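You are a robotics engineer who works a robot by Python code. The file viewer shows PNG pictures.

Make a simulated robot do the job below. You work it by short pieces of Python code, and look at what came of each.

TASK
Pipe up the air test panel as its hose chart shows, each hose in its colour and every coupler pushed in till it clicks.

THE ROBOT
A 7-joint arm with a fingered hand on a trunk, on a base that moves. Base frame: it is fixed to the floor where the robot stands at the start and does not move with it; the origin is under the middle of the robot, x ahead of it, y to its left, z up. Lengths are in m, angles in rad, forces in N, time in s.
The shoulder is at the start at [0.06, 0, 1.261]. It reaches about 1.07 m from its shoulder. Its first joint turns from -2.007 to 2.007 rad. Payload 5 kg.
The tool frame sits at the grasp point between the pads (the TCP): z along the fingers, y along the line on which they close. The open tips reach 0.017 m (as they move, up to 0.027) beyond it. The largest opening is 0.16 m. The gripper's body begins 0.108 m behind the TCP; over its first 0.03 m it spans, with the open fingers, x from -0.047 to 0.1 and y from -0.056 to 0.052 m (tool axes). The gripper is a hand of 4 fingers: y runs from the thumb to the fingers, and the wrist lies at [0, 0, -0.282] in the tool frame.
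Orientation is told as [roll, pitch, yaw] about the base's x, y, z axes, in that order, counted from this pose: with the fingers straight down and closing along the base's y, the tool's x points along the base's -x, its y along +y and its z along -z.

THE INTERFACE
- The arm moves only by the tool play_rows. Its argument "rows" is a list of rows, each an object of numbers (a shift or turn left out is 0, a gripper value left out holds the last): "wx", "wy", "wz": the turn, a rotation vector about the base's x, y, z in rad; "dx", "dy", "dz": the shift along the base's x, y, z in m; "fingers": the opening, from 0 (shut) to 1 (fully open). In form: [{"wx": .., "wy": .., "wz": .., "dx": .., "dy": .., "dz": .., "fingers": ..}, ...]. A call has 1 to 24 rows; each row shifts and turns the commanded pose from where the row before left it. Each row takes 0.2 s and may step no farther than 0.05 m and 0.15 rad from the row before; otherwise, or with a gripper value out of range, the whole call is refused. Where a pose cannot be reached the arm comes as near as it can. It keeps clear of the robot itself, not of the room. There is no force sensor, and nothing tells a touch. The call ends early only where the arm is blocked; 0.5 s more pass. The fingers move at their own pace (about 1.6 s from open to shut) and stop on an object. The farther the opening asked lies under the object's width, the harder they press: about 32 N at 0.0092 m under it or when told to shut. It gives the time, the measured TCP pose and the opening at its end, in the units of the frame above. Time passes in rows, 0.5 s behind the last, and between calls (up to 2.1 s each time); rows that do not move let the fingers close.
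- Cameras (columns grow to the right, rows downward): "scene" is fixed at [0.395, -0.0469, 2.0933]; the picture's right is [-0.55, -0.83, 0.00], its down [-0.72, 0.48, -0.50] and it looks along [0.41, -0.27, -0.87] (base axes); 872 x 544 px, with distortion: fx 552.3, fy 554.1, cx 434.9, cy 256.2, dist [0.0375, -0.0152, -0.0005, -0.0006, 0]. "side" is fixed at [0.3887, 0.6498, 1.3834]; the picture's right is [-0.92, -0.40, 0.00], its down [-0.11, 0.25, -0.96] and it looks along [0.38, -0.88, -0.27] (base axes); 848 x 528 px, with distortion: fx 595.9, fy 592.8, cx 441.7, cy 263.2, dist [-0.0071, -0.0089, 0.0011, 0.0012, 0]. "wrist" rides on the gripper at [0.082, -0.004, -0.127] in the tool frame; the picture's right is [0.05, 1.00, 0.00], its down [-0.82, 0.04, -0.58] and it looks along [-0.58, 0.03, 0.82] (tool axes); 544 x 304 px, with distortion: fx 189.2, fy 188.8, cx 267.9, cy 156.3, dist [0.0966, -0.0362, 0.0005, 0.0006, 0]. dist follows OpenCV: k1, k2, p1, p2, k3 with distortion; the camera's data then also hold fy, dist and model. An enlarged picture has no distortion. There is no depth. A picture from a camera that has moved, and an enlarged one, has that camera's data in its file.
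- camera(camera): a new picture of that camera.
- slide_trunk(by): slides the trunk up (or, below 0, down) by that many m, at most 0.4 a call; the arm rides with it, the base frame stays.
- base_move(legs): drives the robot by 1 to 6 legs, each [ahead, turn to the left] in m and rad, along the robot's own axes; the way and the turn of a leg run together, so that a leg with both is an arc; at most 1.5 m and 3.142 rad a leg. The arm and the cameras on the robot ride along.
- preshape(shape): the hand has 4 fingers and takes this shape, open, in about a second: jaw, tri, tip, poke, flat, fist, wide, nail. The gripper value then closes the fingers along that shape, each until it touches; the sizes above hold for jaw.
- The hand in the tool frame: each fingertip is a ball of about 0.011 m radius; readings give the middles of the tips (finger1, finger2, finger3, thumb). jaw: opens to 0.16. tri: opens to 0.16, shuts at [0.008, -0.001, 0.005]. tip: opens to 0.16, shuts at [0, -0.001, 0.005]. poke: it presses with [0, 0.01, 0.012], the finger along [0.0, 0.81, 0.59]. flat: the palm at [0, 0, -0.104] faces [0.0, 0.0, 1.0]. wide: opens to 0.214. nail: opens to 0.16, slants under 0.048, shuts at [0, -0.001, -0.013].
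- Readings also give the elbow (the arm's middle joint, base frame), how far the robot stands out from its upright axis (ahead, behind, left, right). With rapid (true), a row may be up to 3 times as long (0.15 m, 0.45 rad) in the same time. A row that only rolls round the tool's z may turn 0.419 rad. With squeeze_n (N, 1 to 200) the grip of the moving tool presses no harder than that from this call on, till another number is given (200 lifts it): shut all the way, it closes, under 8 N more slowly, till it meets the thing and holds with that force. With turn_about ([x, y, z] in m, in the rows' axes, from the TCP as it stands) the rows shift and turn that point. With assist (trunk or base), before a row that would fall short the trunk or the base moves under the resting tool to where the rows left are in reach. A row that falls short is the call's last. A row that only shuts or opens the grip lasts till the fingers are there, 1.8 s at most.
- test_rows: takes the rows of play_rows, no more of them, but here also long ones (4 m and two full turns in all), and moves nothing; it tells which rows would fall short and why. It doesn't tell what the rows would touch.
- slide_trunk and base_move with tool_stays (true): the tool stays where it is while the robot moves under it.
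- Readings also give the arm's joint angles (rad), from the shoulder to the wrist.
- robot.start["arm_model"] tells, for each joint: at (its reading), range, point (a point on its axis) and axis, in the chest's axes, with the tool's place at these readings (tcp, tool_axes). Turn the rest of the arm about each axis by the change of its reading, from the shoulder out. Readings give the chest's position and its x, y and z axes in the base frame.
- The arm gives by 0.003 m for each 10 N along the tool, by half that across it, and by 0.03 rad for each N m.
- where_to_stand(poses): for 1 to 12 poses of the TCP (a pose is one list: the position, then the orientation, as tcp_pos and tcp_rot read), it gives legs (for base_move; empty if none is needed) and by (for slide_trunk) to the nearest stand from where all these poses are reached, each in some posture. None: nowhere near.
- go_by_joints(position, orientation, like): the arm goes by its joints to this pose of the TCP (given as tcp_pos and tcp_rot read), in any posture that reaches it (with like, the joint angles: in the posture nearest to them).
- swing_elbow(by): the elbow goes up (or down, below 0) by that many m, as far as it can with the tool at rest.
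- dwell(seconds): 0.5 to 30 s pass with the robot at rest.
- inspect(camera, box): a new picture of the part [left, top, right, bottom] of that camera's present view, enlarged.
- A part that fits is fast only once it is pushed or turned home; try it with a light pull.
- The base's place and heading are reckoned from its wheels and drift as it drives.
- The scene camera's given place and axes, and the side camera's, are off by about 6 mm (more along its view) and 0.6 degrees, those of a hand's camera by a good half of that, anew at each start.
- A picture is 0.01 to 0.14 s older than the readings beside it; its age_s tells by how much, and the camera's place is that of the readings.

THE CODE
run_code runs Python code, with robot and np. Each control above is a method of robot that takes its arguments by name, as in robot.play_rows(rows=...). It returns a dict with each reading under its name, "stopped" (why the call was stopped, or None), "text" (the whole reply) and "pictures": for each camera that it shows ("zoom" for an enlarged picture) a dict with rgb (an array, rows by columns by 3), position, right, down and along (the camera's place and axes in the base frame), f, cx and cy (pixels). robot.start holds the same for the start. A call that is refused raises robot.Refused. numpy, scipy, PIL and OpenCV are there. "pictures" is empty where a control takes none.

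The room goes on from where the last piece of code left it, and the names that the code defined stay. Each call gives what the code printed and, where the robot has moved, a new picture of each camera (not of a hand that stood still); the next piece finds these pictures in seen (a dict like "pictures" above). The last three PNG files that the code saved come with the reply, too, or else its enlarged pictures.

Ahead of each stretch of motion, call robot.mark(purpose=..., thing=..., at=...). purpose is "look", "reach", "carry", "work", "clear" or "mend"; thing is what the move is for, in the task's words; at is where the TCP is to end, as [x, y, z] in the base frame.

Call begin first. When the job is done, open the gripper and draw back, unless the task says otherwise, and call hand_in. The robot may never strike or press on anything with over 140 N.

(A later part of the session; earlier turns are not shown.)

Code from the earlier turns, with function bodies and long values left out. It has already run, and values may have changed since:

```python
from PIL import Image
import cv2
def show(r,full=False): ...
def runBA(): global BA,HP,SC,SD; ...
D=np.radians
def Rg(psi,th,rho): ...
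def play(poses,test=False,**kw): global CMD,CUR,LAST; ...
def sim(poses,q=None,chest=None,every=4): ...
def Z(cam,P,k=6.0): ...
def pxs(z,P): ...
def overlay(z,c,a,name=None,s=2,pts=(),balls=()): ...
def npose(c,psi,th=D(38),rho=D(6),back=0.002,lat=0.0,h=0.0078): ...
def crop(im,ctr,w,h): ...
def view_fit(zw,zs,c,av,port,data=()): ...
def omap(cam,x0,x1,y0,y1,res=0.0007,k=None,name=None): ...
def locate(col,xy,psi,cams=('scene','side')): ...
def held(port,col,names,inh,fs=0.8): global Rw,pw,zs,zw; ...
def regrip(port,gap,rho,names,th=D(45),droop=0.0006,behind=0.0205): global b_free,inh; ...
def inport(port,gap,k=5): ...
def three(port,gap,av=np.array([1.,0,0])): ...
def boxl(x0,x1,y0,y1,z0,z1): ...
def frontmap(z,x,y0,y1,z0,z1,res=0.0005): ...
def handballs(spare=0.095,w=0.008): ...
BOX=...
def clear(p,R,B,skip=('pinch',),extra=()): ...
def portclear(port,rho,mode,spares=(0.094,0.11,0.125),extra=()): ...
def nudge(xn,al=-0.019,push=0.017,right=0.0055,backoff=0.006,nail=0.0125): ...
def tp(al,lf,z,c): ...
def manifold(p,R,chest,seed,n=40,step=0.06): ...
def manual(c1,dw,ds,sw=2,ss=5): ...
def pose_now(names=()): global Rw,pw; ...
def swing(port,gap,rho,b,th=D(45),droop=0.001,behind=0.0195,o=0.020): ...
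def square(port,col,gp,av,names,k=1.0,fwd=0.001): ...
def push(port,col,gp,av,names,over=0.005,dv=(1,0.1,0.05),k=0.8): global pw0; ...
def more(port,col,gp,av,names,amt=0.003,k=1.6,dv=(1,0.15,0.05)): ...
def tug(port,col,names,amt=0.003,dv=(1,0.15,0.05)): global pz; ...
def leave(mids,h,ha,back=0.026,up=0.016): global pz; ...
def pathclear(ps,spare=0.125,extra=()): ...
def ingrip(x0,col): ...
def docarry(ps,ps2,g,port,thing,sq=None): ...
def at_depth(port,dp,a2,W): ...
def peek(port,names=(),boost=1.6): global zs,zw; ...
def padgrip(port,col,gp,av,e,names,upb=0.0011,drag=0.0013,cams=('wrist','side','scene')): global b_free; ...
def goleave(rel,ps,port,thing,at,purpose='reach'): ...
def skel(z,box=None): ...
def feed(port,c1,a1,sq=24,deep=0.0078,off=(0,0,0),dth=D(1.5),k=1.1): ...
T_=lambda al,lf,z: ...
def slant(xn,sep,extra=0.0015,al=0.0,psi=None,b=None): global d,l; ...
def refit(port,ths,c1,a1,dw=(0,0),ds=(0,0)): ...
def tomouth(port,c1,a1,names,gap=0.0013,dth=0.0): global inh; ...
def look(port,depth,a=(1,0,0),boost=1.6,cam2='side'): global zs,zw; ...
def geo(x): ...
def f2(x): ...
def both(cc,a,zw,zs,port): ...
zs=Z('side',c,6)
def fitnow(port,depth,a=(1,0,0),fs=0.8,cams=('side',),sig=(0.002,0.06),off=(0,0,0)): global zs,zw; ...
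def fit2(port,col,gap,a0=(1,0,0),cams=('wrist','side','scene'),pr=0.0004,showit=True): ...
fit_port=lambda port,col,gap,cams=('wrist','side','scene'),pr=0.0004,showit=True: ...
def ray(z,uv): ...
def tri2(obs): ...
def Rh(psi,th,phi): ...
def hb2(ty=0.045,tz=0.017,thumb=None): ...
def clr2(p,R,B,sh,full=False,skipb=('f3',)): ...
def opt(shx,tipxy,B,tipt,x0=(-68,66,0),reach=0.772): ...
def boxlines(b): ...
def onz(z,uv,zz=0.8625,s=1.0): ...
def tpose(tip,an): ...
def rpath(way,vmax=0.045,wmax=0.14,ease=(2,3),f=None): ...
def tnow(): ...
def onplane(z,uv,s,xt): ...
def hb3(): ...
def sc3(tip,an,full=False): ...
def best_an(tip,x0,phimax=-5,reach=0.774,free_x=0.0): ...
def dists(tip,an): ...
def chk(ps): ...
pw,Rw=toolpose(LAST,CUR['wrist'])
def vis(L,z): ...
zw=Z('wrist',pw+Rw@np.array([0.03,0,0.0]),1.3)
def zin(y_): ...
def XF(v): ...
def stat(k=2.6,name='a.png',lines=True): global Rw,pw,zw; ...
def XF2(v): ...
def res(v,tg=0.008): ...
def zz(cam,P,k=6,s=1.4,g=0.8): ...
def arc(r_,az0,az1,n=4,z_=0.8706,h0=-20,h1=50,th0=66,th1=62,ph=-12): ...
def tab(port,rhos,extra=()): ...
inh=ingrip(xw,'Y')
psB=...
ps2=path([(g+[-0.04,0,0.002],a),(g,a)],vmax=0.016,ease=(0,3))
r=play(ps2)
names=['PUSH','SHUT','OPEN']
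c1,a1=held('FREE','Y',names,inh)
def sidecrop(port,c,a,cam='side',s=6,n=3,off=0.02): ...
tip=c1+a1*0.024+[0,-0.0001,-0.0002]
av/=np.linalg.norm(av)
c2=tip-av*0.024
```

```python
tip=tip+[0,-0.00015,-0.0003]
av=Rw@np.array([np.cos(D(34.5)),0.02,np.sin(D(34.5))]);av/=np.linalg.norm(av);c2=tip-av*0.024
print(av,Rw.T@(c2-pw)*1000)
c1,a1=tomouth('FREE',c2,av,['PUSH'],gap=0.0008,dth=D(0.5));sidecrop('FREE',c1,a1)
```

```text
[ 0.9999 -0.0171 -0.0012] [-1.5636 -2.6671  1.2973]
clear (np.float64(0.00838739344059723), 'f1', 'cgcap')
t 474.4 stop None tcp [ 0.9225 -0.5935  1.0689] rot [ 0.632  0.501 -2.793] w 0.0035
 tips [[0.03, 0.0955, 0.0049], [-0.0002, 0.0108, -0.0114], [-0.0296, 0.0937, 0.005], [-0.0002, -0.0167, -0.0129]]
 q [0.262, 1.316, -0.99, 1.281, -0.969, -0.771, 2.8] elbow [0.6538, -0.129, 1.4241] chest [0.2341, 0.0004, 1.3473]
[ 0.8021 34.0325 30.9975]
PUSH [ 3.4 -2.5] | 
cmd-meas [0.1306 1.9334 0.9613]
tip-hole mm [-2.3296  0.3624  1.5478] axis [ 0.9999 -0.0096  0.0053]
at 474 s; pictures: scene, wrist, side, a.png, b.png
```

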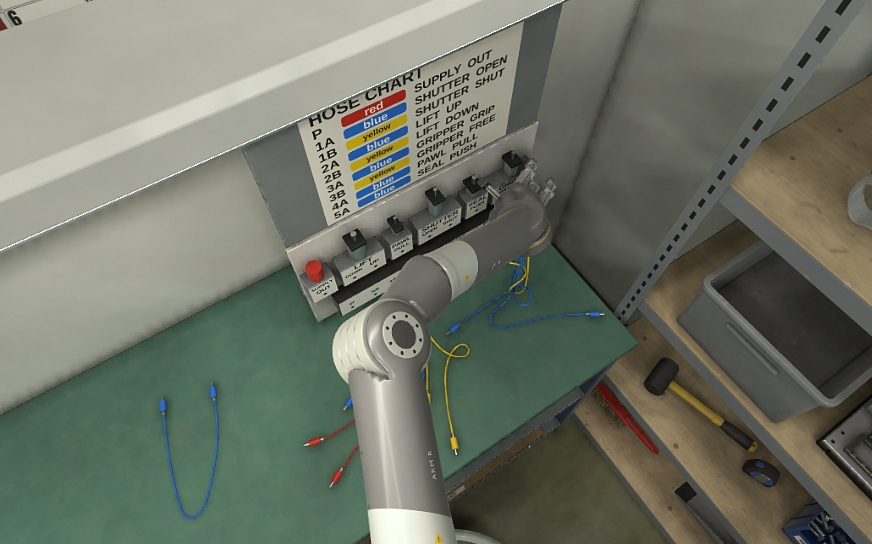

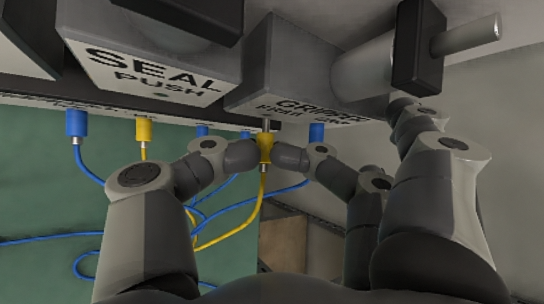

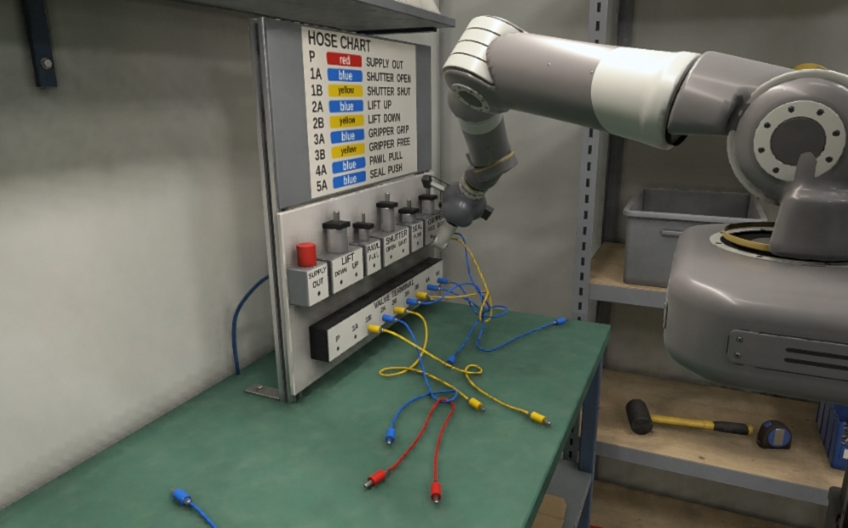

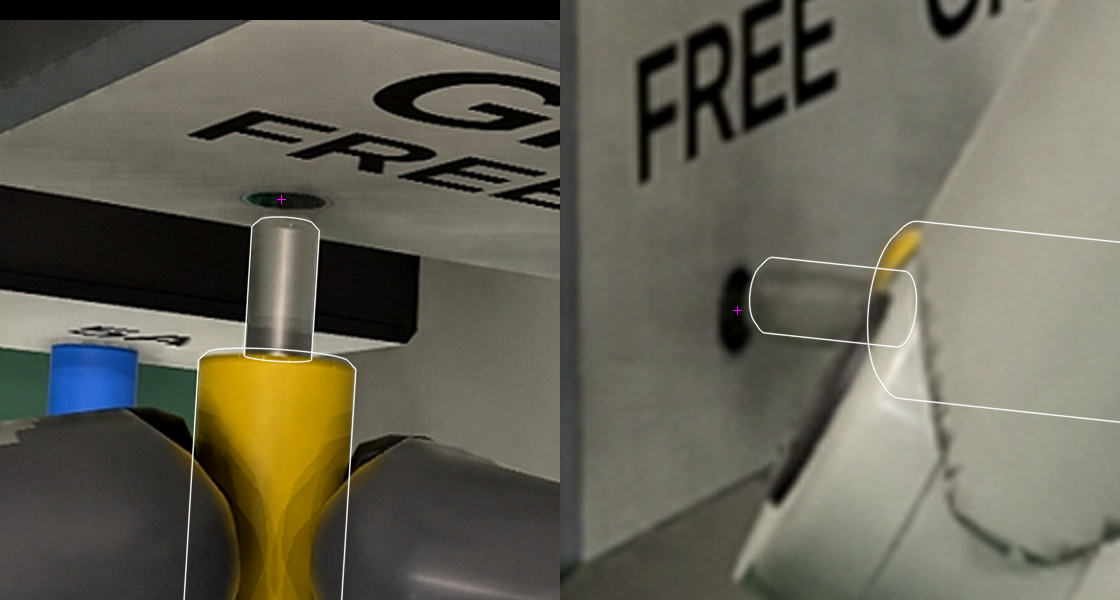

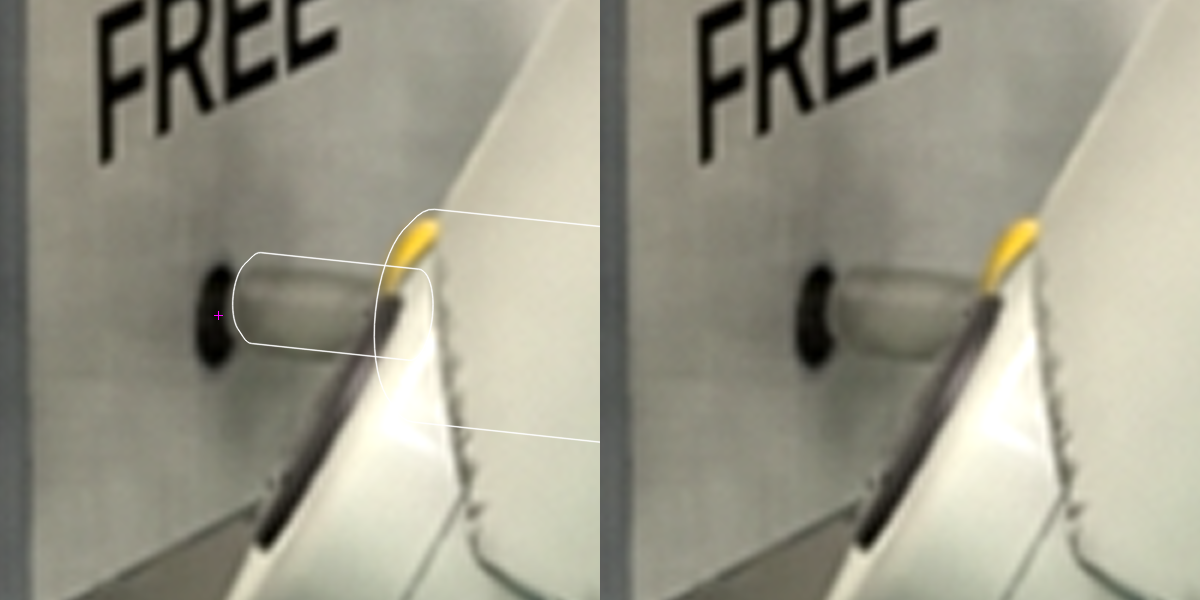

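```python
c2=manual(c1,(-4,0),(0,11));print((c2+a1*0.024-HP['FREE'])*1000)
feed('FREE',c2,a1,sq=20,deep=0.0068,dth=D(1.0))
pose_now(['PUSH']);c=pw+Rw@inh[0];print((c+(c2-c1)+a1*0.024-HP['FREE'])*1000)
look('FREE',0.005);sidecrop('FREE',HP['FREE']+[0.005-0.024,0,0],np.array([1.,0,0]))
```

```text
shift mm [ 0.0357 -0.1337 -0.9113] resid px [-0.15   -0.2963  0.2845 -0.0724]
[-2.2939  0.2287  0.6365]
t 476.2 stop None tcp [ 0.9296 -0.5937  1.0674] rot [ 0.632  0.511 -2.784] w 0.0027
 tips [[0.03, 0.0953, 0.0052], [0.0001, 0.012, -0.0108], [-0.0291, 0.095, 0.0037], [-0.0002, -0.0167, -0.0129]]
 q [0.272, 1.319, -0.979, 1.26, -0.967, -0.771, 2.801] elbow [0.6526, -0.134, 1.4234] chest [0.2328, -0.0004, 1.347]
PUSH [ 3.4 -0.5] | 
cmd-meas [2.7072 1.5998 2.7385]
[ 4.2406  0.2922 -1.4403]
in hand [-0.7932 -1.7572  1.5643]
at 476 s; pictures: scene, wrist, side, a.png, b.png
```

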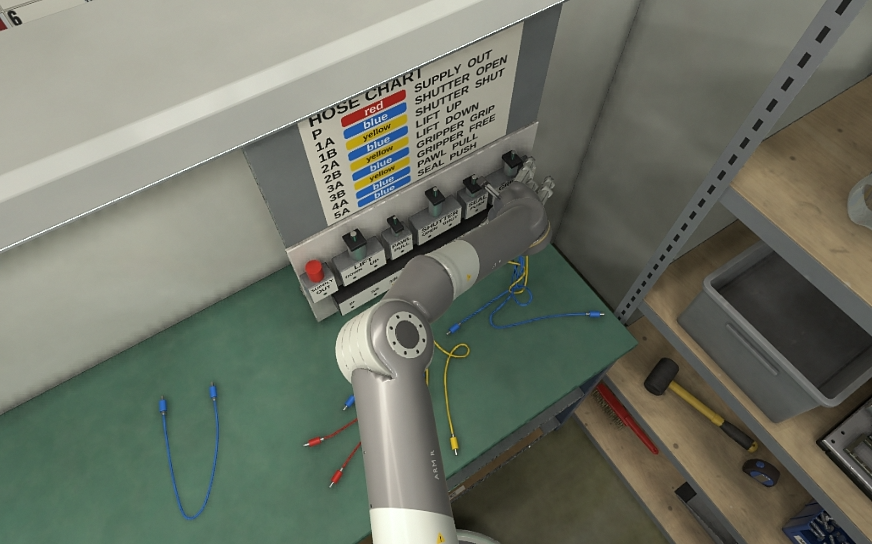

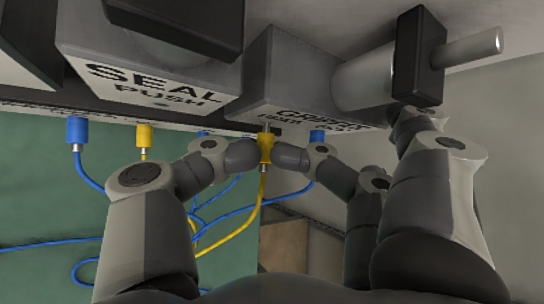

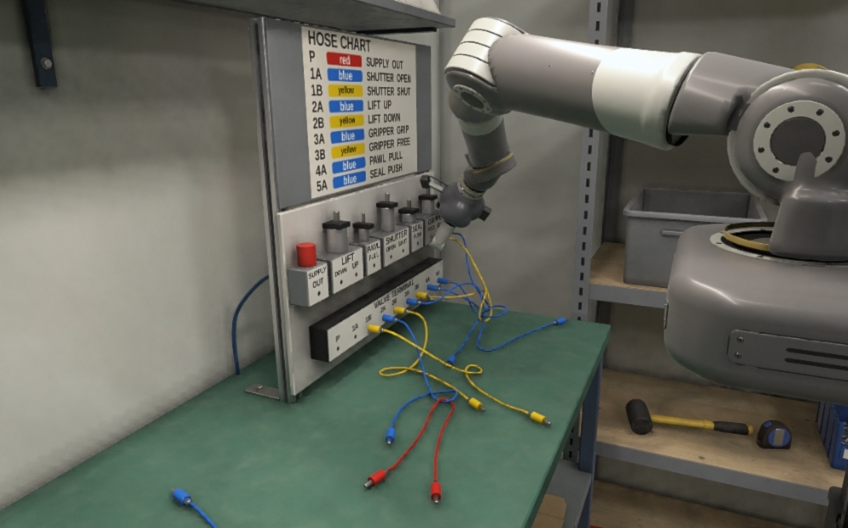

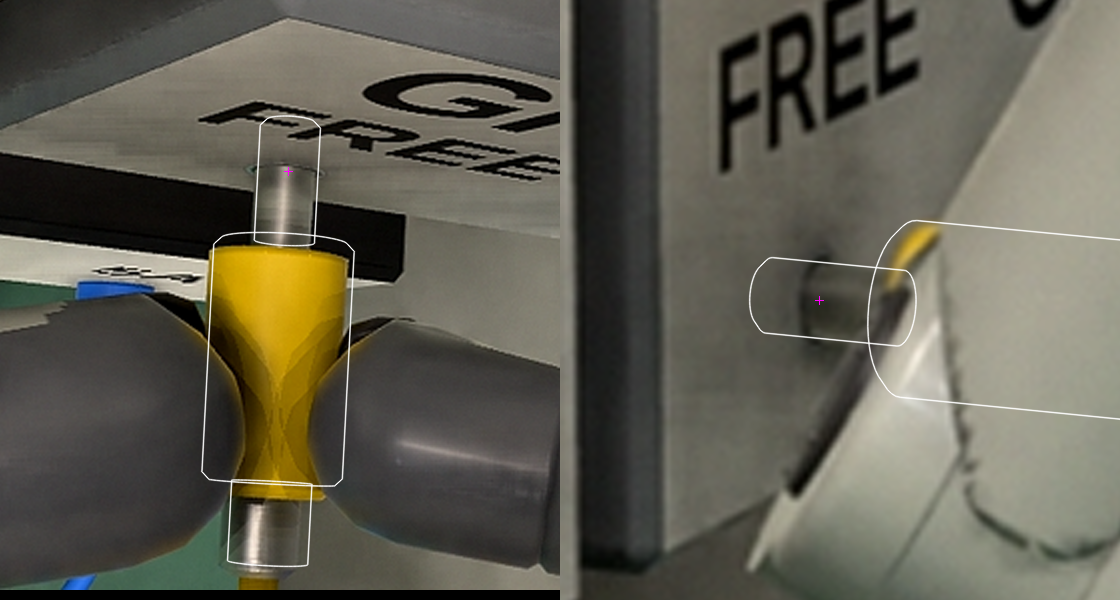

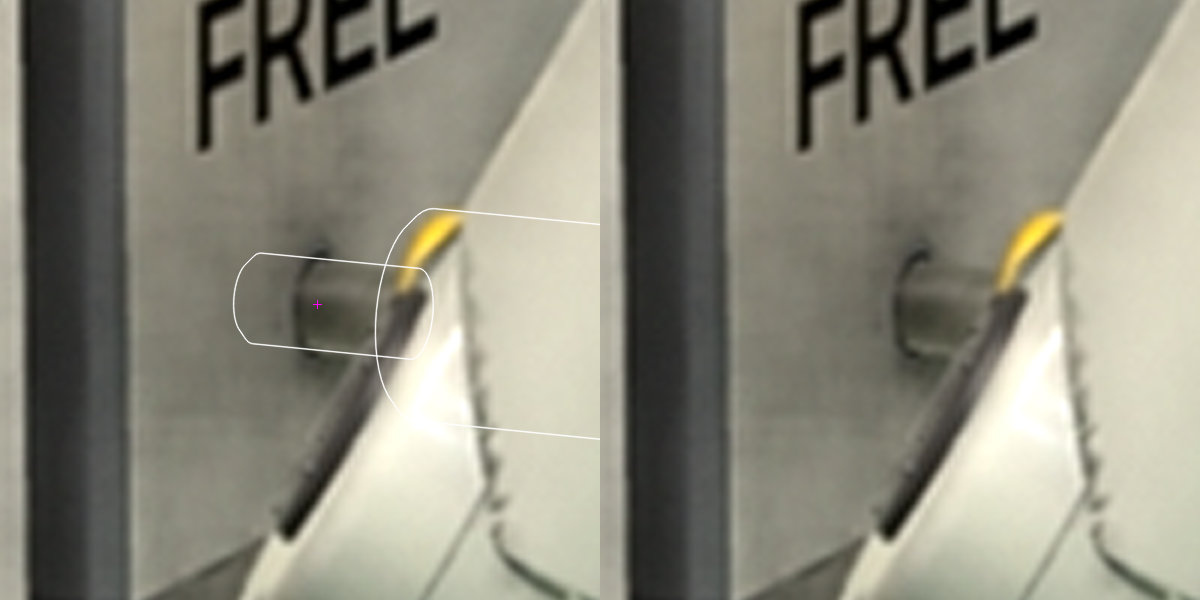

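```python
b=np.array([0,0.0019,0.0017])
ps=swing('FREE',0.0083,D(33),b,th=D(52),droop=0.0018)
print(len(ps),pathclear([(p-b,R,f) for p,R,f in ps],0.118,('GRIP',)));sim(ps)
r=play(ps);show(r)
pose_now(['PUSH']);gp,av,e=fit_port('FREE','Y',0.0083,('wrist','side'))
```

```text
5 (np.float64(9.3), 0, ('f1', 'cgcap'))
0 [ 0.27  1.32 -0.98  1.26 -0.97 -0.77  2.8 ] 0.0 elbow [ 0.65 -0.13  1.42] wrist [ 0.77 -0.48  1.27]
4 [ 0.4   1.34 -0.84  1.3  -0.47 -1.02  2.36] 0.0 elbow [ 0.63 -0.17  1.41] wrist [ 0.71 -0.5   1.2 ]
t 478.5 stop None tcp [ 0.9318 -0.5972  1.0551] rot [ 0.811  0.718 -2.538] w 0.0202
 tips [[0.0295, 0.1221, -0.0128], [-0.0003, 0.0207, -0.0107], [-0.0296, 0.1252, -0.0153], [0.0, -0.0227, -0.0135]]
 q [0.401, 1.339, -0.833, 1.3, -0.475, -1.009, 2.354] elbow [0.6353, -0.1749, 1.4093] chest [0.2333, -0.0003, 1.347]
PUSH [ 3.8 -5.3] | 
cmd-meas [0.0613 1.0981 2.348 ]
gap 8.3 yaw 1.7 pitch 6.6 | pinch-axis up 0.8 y -0.7 along -6.6| pinch-hole [-26.7326   0.1141  -3.1868] nuis [-0.4513  0.0383  0.0096  0.0295] [369, 100]
at 478 s; pictures: scene, wrist, side, a.png
```

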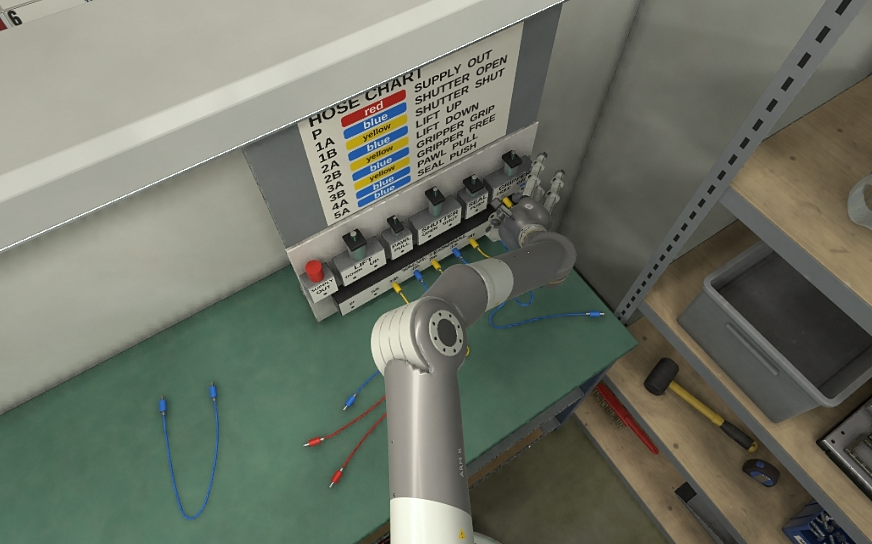

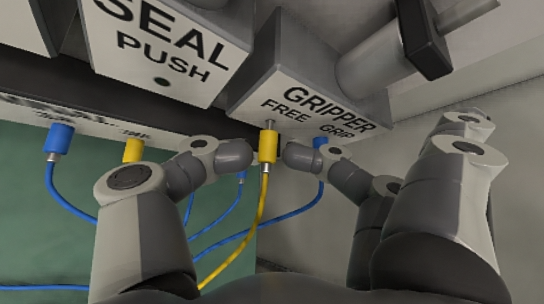

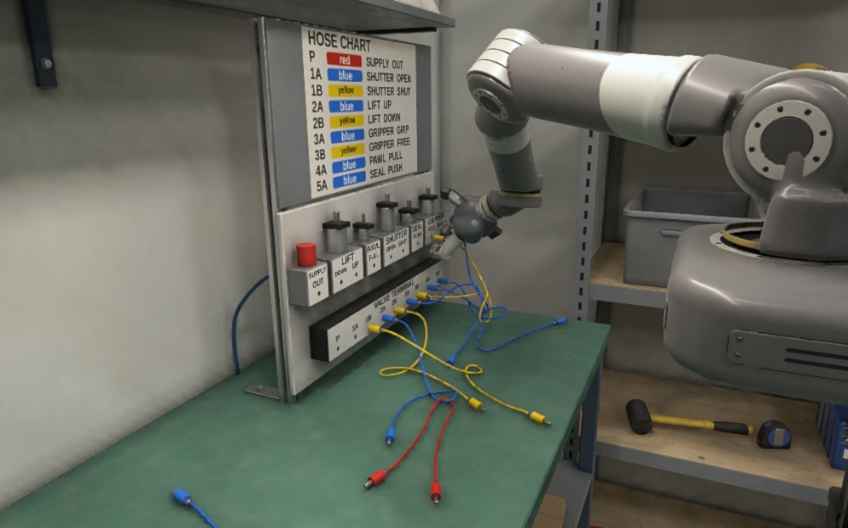

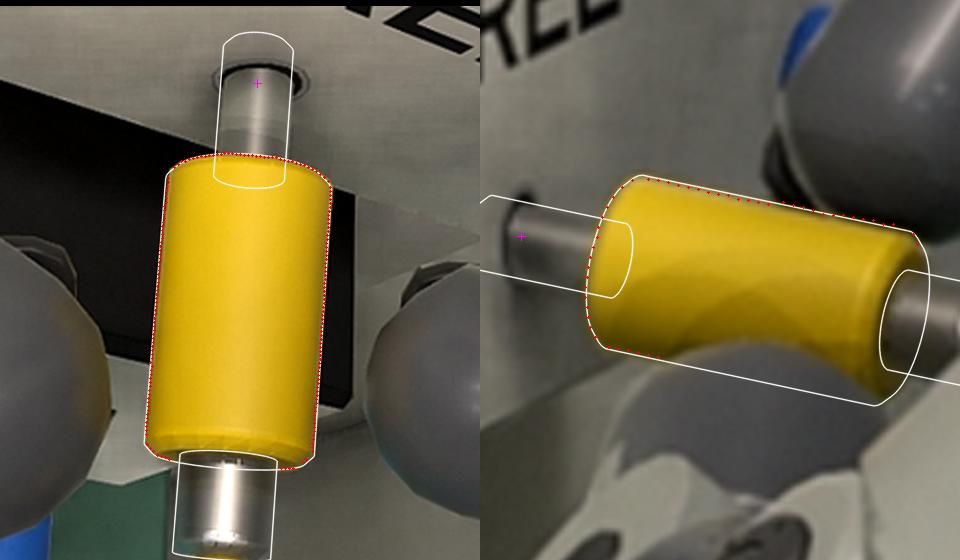

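```python
gp,av,e=padgrip('FREE','Y',gp,av,e,['PUSH'])
```

```text
t 480.0 stop None tcp [ 0.9313 -0.5999  1.0572] rot [ 0.814  0.721 -2.537] w 0.0081
 tips [[0.0292, 0.1093, -0.0038], [-0.0001, 0.0126, -0.0114], [-0.03, 0.1079, -0.0016], [-0.0004, -0.017, -0.0154]]
 q [0.403, 1.337, -0.831, 1.299, -0.475, -1.005, 2.353] elbow [0.6348, -0.1799, 1.4134] chest [0.2332, -0.0007, 1.3469]
PUSH [ 6.7 -2.1] | 
cmd-meas [1.1971 2.733  4.0231]
gap 9.0 yaw 3.3 pitch 2.6 | pinch-axis up 0.5 y -1.5 along -7.0| pinch-hole [-27.949   -0.2902  -1.8157] nuis [-0.0136  0.0974  0.0199 -0.1091 -0.2476  0.1656] [205, 94, 77]
at 480 s; pictures: scene, wrist, side, a.png
```

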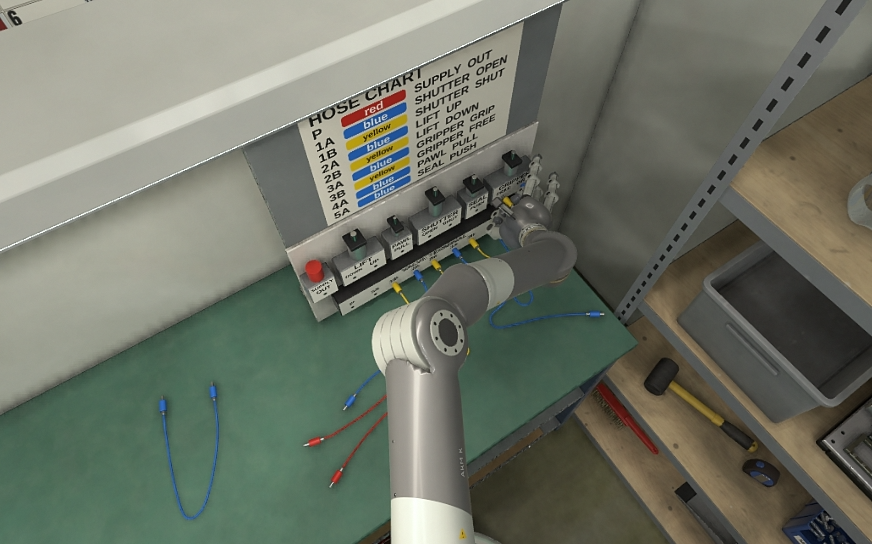

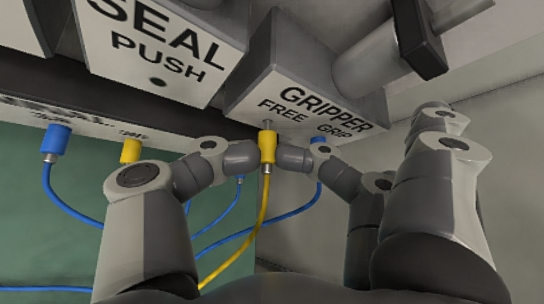

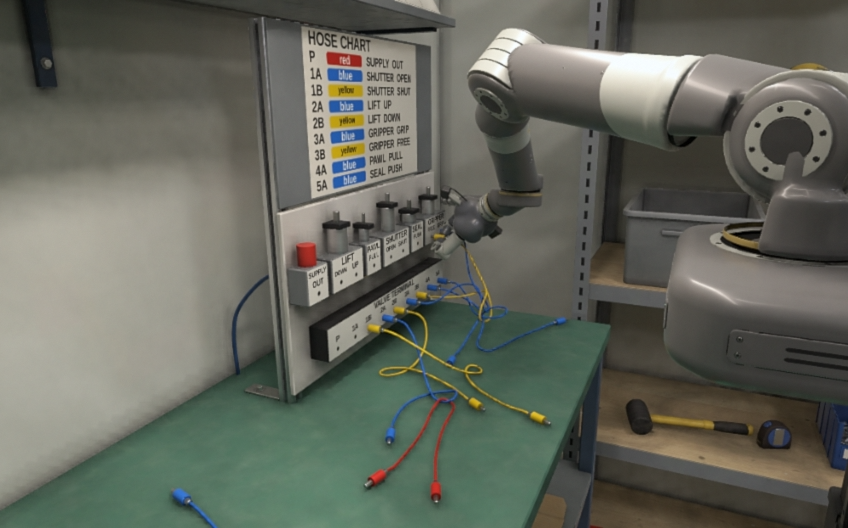

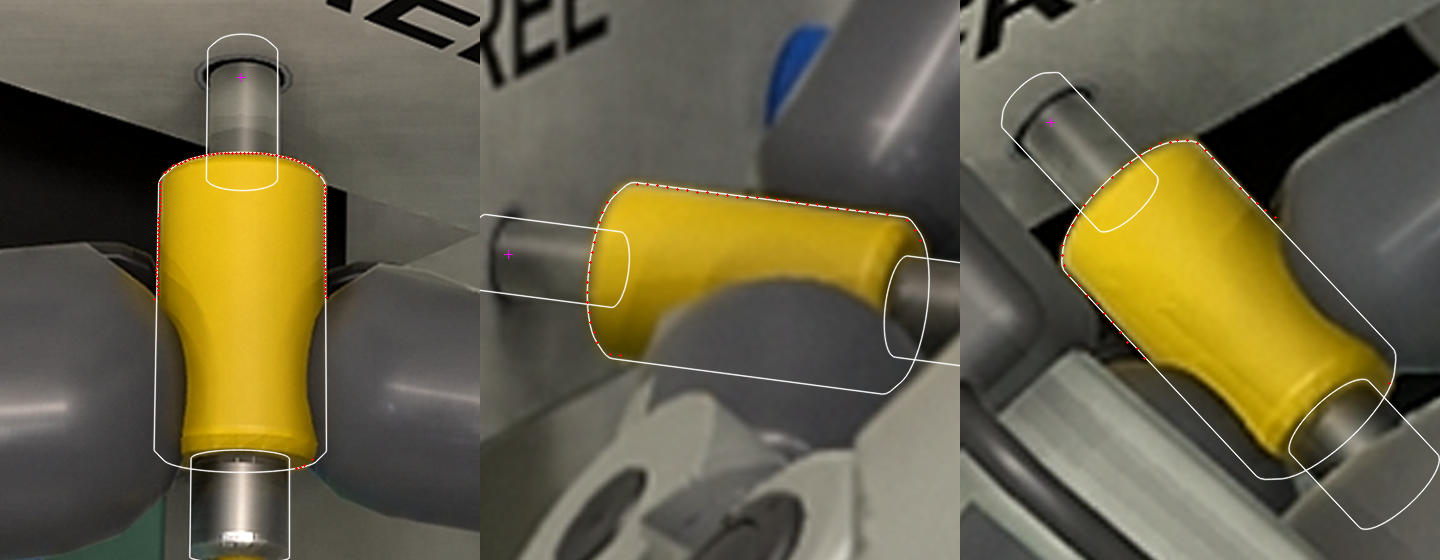

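```python
gp,av,e=square('FREE','Y',gp,av,['PUSH'],k=0.9,fwd=0.003)
```

```text
[3.    1.575 1.246] 0.0081 [[0.0301, 0.1025, 0.0011], [-0.0001, 0.0126, -0.0114], [-0.0296, 0.0947, 0.0044], [-0.0004, -0.017, -0.0154]]
PUSH [ 5.1 -3.7] | 
cmd-meas [1.6908 3.3979 4.1066]
gap 6.6 yaw 2.0 pitch 0.6 | pinch-axis up 0.6 y -1.6 along -6.8| pinch-hole [-25.4383   0.6309  -0.6572] nuis [-0.0834  0.002   0.0216 -0.0281 -0.0937  0.1515] [205, 97, 69]
at 481 s; pictures: scene, wrist, side, a.png
```

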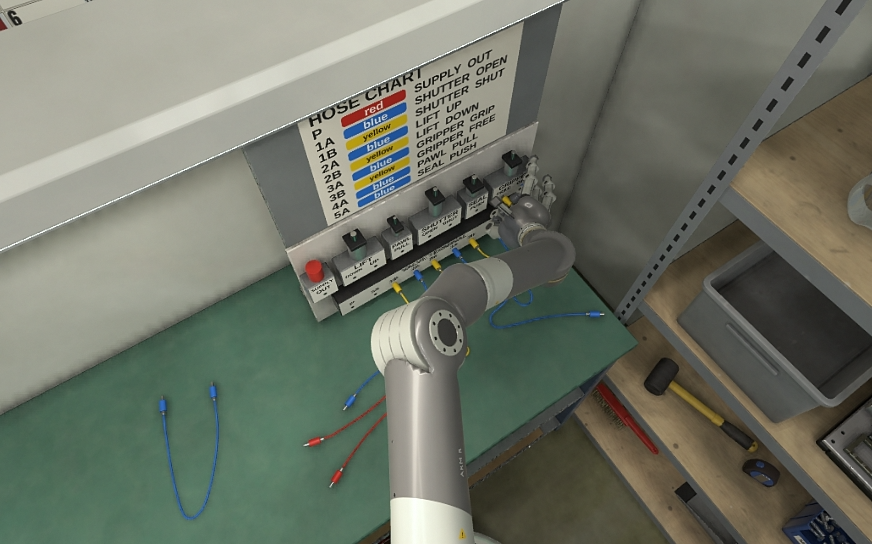

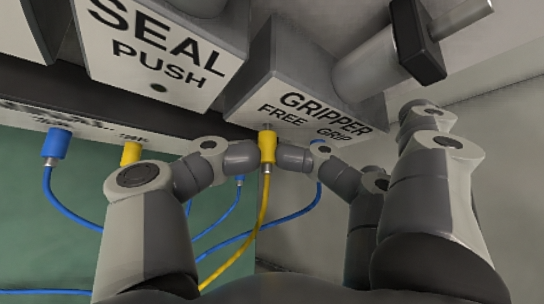

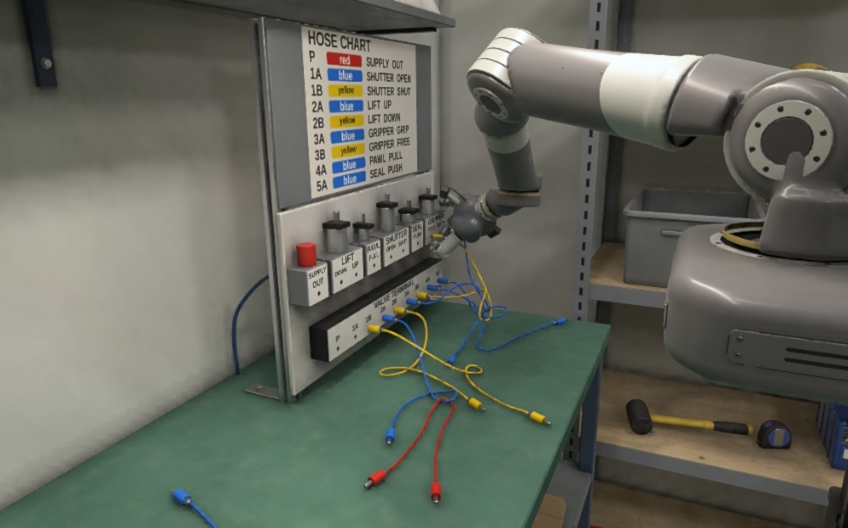

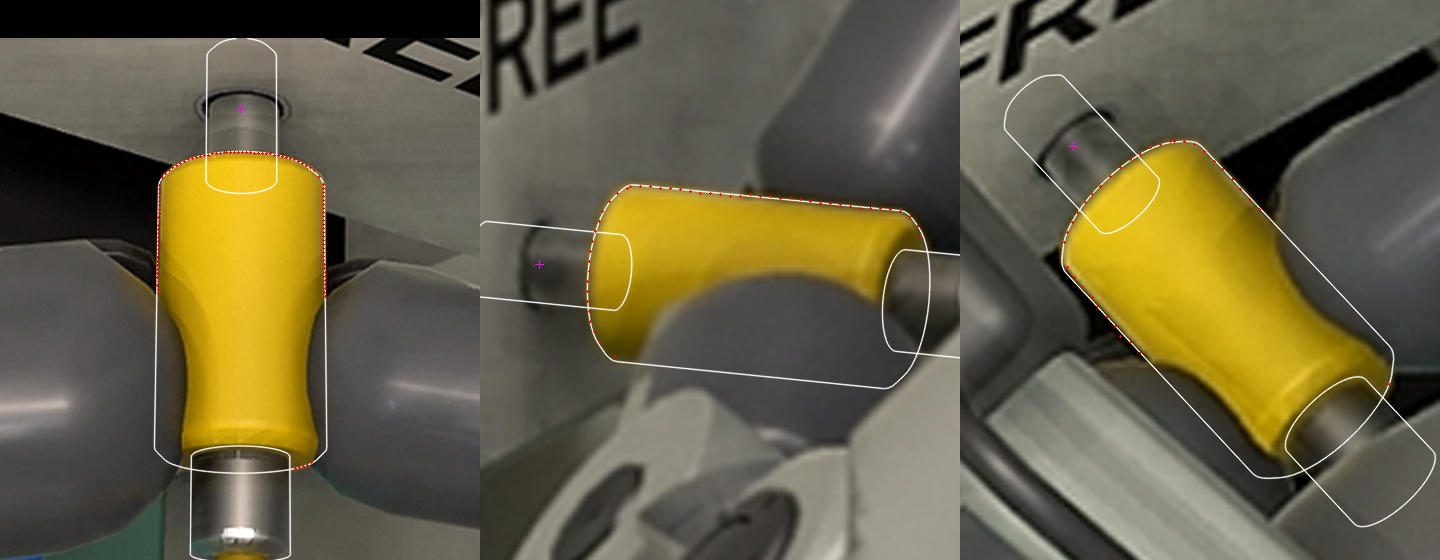

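```python
gp,av,e=push('FREE','Y',gp,av,['PUSH'],over=0.008,dv=(1,0.12,0.02),k=0.6)
```

```text
t 481.8 stop None tcp [ 0.9408 -0.5983  1.0592] rot [ 0.813  0.719 -2.543] w 0.0083
 tips [[0.0307, 0.0965, 0.0041], [-0.0004, 0.0142, -0.0131], [-0.0302, 0.094, 0.0035], [0.0001, -0.0176, -0.0154]]
 q [0.398, 1.342, -0.829, 1.272, -0.489, -0.972, 2.363] elbow [0.6379, -0.1722, 1.4086] chest [0.2322, -0.0001, 1.3472]
PUSH [ 6.7 -2.3] | 
cmd-meas [7.7063 5.4706 4.4436]
hand moved [7.5712 0.1488 0.1157]
gap -0.4 yaw -0.9 pitch -0.0 | pinch-axis up 0.4 y -0.2 along -6.9| pinch-hole [-18.4471   0.7409   0.2403] nuis [ 0.4337  0.0521  0.1805 -0.0918  0.0346 -0.1268] [209, 92, 73]
at 482 s; pictures: scene, wrist, side, a.png
```

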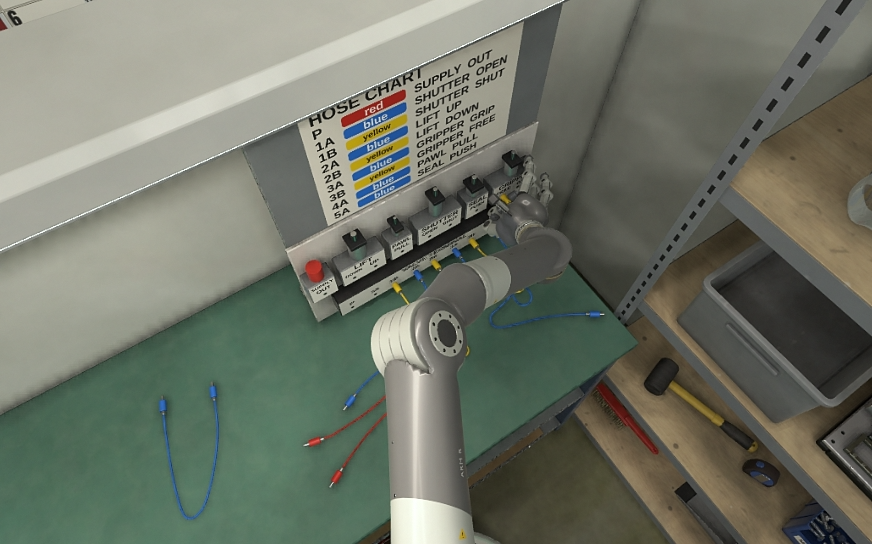

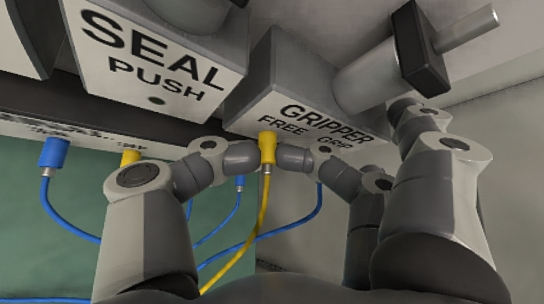

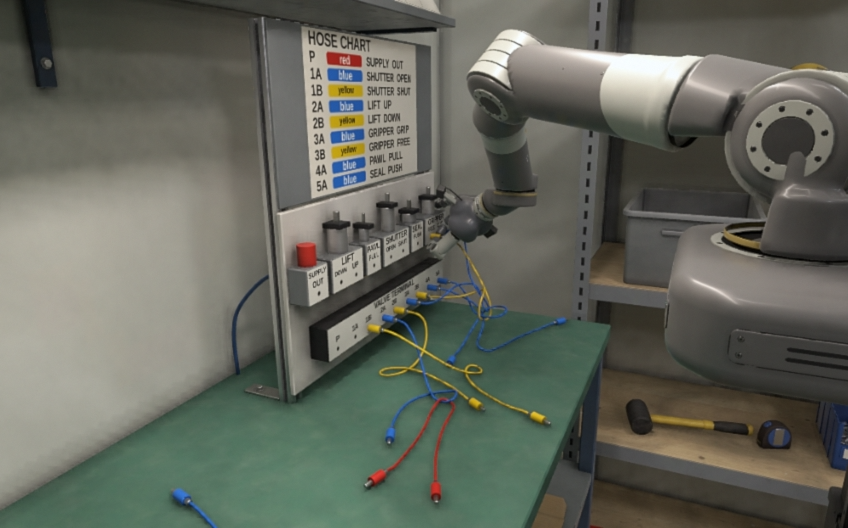

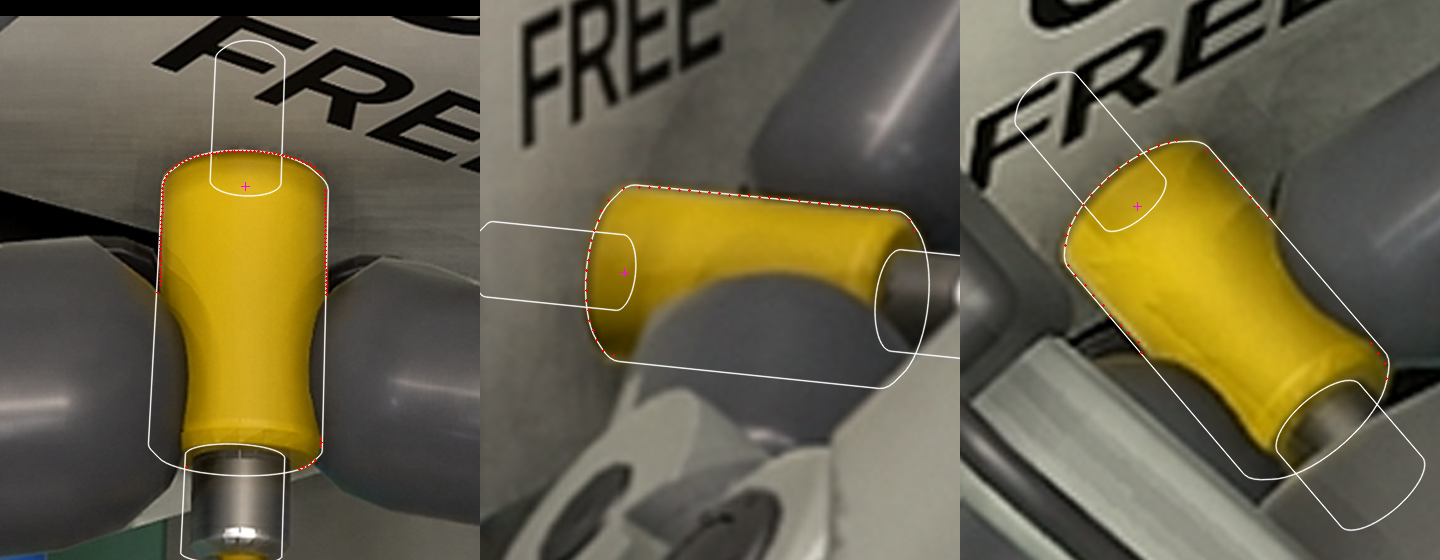

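```python
gp,av,e=tug('FREE','Y',['PUSH'])
xB=locate('B',(0.80,-0.37),D(95));Image.fromarray(omap('side',0.6,0.95,-0.72,-0.2,0.0006)).save('b.png')
```

```text
t 482.6 stop None tcp [ 0.9405 -0.5987  1.0579] rot [ 0.818  0.724 -2.534] w 0.0078
 tips [[0.0307, 0.0965, 0.0041], [-0.0003, 0.0136, -0.012], [-0.0302, 0.094, 0.0035], [-0.0001, -0.0164, -0.0155]]
 q [0.407, 1.339, -0.822, 1.278, -0.483, -0.984, 2.351] elbow [0.6342, -0.1761, 1.4099] chest [0.2335, -0.0002, 1.3464]
PUSH [6.3 1. ] | 
cmd-meas [-3.5359  0.5164  1.1021]
gap -0.5 yaw 1.3 pitch 1.2 | pinch-axis up 0.6 y -0.5 along -7.4| pinch-hole [-18.8968   0.276   -0.1985] nuis [ 0.2179  0.1276  0.0793  0.0246 -0.144   0.0292] [203, 95, 76]
coupler [ 0.8033 -0.3675  0.8674] 97.5620145256133 5.5118106735712374e-05 [0, 131]
at 483 s; pictures: scene, wrist, side, a.png, b.png
```

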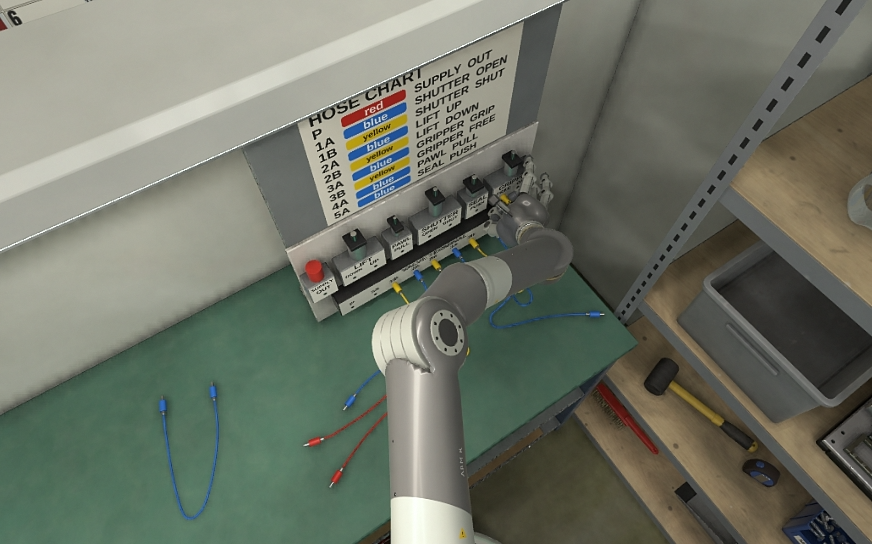

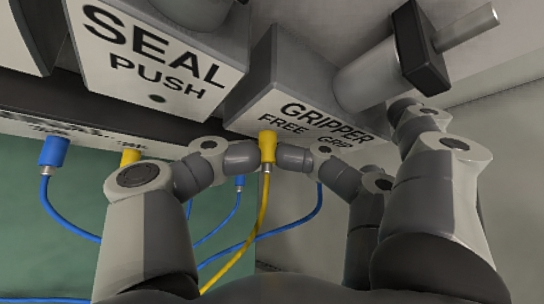

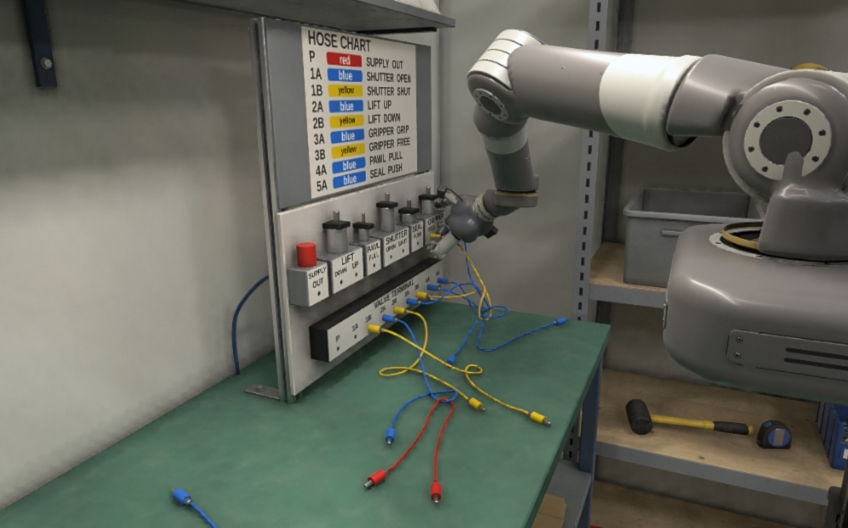

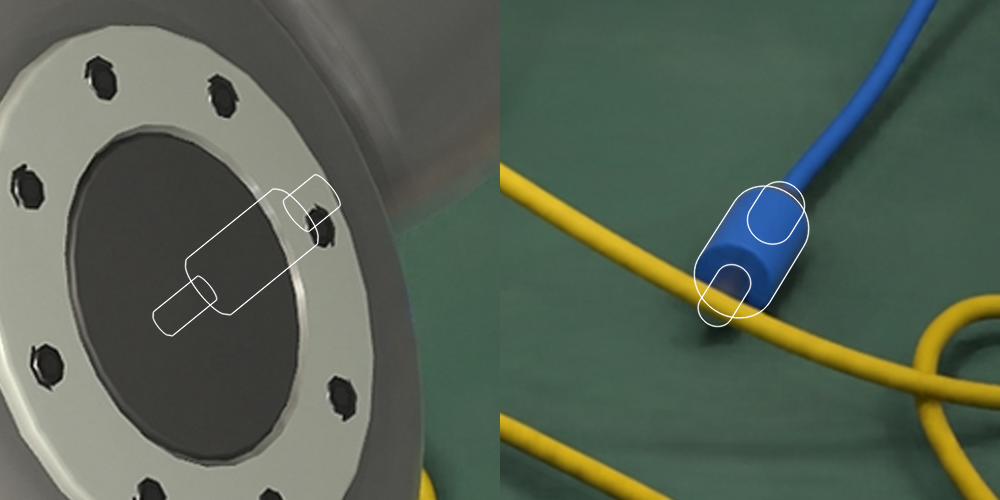

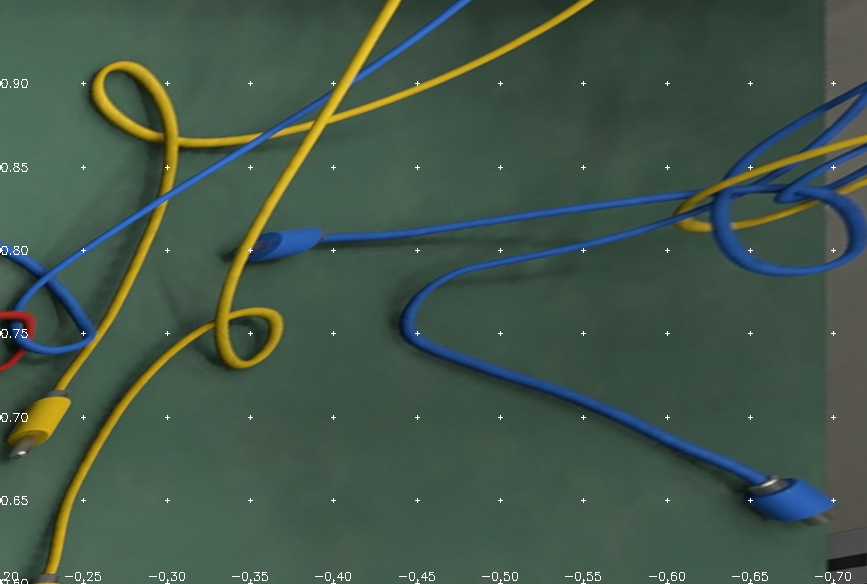

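```python
LOW=('1B','2A','2B','3A','3B','4A','5A')
def pickclear(c,psi,th=38,rho=6,ex=LOW,sp=0.124):
    g,a,d=npose(c,D(psi),th=D(th),rho=D(rho),lat=0.002,back=-0.0005,h=0.006);R=Rg(*a);B=handballs(sp,0.022)
    bx=BOX.pop('bench')
    o=[clear(g+[0,0,u]-d*min(u*0.6,0.016),R,B,extra=ex) for u in(0,0.012,0.026,0.045,0.07,0.1)]
    BOX['bench']=bx
    return [(int(round(x[0]*1000)),x[1],x[2]) for x in o]
for c,psi in(((0.803,-0.3675),97.5),((0.803,-0.3675),90),((0.803,-0.3675),108),((0.79,-0.3675),100),((0.78,-0.37),102),((0.77,-0.37),105),((0.775,-0.39),100)):
    print(c,psi,pickclear(c,psi))
for ex in((),('SHUT',),('FREE',)):
  for th,dx,rho in((33,-0.019,42),(38,-0.019,42)):
    print(ex,clear(HP['PUSH']+[dx,0,0],Rg(0,D(th),D(rho)),handballs(0.095),skip=(),extra=ex))
tab('PUSH',(34,38,40,42,44,46,48,52),('FREE',))
tab('SHUT',(46,50,54,56,58,60,62,66,70),('PUSH',))
```

```text
(0.803, -0.3675) 97.5 [(3, 'f1', '2A'), (-6, 'f1', '2A'), (-11, 'f1', '2A'), (-8, 'f1', '2A'), (-14, 'f3', '2B'), (2, 'nail3', 'term')]
(0.803, -0.3675) 90 [(5, 'f1', '2A'), (-1, 'f1', '2A'), (-1, 'f1', '2A'), (0, 'f1', '2A'), (-6, 'f3', '2B'), (7, 'nail3', 'term')]
(0.803, -0.3675) 108 [(10, 'f1', '2A'), (2, 'f1', '2A'), (-6, 'f1', '2A'), (-16, 'f3', '2B'), (-4, 'f3', '2B'), (-2, 'nail3', 'term')]
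(0.79, -0.3675) 100 [(14, 'f1', '2A'), (7, 'f1', '2A'), (-4, 'nail1', '2A'), (-3, 'f3', '2B'), (-9, 'f3', '2B'), (12, 'f3', '2B')]
(0.78, -0.37) 102 [(24, 'f1', '2A'), (17, 'nail1', '2A'), (5, 'nail1', '2A'), (3, 'f3', '2B'), (-4, 'f3', '2B'), (14, 'f3', '2B')]
(0.77, -0.37) 105 [(35, 'f1', '2A'), (28, 'nail1', '2A'), (18, 'nail1', '2A'), (12, 'f3', '2B'), (8, 'f3', '2B'), (20, 'f3', '2B')]
(0.775, -0.39) 100 [(25, 'nail1', '2A'), (16, 'nail1', '2A'), (12, 'nail1', '2A'), (14, 'f3', '2B'), (0, 'nail3', '2B'), (16, 'f3', '2B')]
() (np.float64(0.008544754821913724), 'cam', 'cshcap')
() (np.float64(0.011575554289217487), 'f1', 'csecap')
('SHUT',) (np.float64(-0.00028042908447133835), 'pinch', 'SHUT')
('SHUT',) (np.float64(0.0038247105391602393), 'pinch', 'SHUT')
('FREE',) (np.float64(0.008544754821913724), 'cam', 'cshcap')
('FREE',) (np.float64(0.011575554289217487), 'f1', 'csecap')
nail stage (TCP 19 mm out): th 26,32,38 x spare .097,.11,.125
34 [[0, -4, -11], [3, -6, -8], [5, -4, -4]]
38 [[-1, -3, -5], [7, -1, -3], [7, 0, 0]]
40 [[-2, -2, -2], [8, 2, 1], [9, 3, 4]]
42 [[-6, -6, -6], [6, 5, 6], [11, 7, 8]]
44 [[-10, -10, -10], [5, 5, 5], [11, 11, 12]]
46 [[-10, -10, -10], [5, 5, 5], [10, 14, 17]]
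48 [[-6, -6, -6], [6, 6, 6], [9, 18, 21]]
52 [[1, 1, 1], [4, 10, 10], [6, 17, 24]]
pad stage: th 45,52,60,68
34 [[-3, -5, -12], [0, -5, -9], [3, -7, -5], [3, -4, -1]]
38 [[2, -6, -9], [5, -4, -7], [6, -2, -3], [3, 0, 1]]
40 [[5, -2, -6], [7, 0, -3], [7, 2, 1], [3, 4, 4]]
42 [[7, 1, -1], [9, 3, 1], [7, 6, 4], [3, 8, 8]]
44 [[9, 4, 3], [11, 7, 6], [7, 9, 9], [3, 11, 12]]
46 [[9, 8, 8], [12, 10, 10], [7, 13, 13], [3, 12, 16]]
48 [[7, 11, 12], [10, 14, 14], [7, 16, 17], [3, 14, 20]]
52 [[4, 14, 21], [7, 17, 23], [8, 19, 25], [4, 17, 21]]
nail stage (TCP 19 mm out): th 26,32,38 x spare .097,.11,.125
46 [[-12, -1, 1], [-10, 2, 8], [-8, 4, 11]]
50 [[-8, -1, -1], [-5, 6, 12], [-2, 9, 16]]
54 [[-6, -6, -6], [1, 6, 6], [4, 14, 22]]
56 [[-10, -10, -10], [4, 4, 4], [7, 17, 21]]
58 [[-12, -12, -12], [4, 4, 4], [11, 15, 19]]
60 [[-9, -9, -9], [5, 5, 5], [11, 13, 18]]
62 [[-6, -6, -6], [5, 6, 6], [8, 11, 16]]
66 [[-2, -2, -2], [2, 3, 6], [5, 7, 12]]
70 [[-13, -13, -13], [-1, 0, 2], [1, 3, 9]]
pad stage: th 45,52,60,68
46 [[-12, -5, 2], [-9, -2, 6], [-6, 1, 9], [-3, 5, 14]]
50 [[-8, -2, 6], [-5, 2, 10], [-1, 5, 14], [3, 9, 18]]
54 [[-2, 4, 12], [1, 7, 15], [6, 11, 19], [6, 13, 23]]
56 [[1, 7, 15], [5, 10, 19], [9, 15, 22], [6, 12, 24]]
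58 [[4, 10, 19], [8, 14, 22], [10, 17, 26], [5, 12, 24]]
60 [[8, 14, 19], [11, 18, 24], [10, 17, 29], [5, 12, 25]]
62 [[11, 13, 17], [14, 17, 22], [9, 17, 27], [5, 13, 27]]
66 [[8, 9, 13], [10, 12, 17], [9, 15, 21], [5, 15, 25]]
70 [[3, 4, 9], [5, 7, 12], [7, 10, 16], [5, 11, 20]]
at 483 s; pictures: none, as the robot has not moved
```

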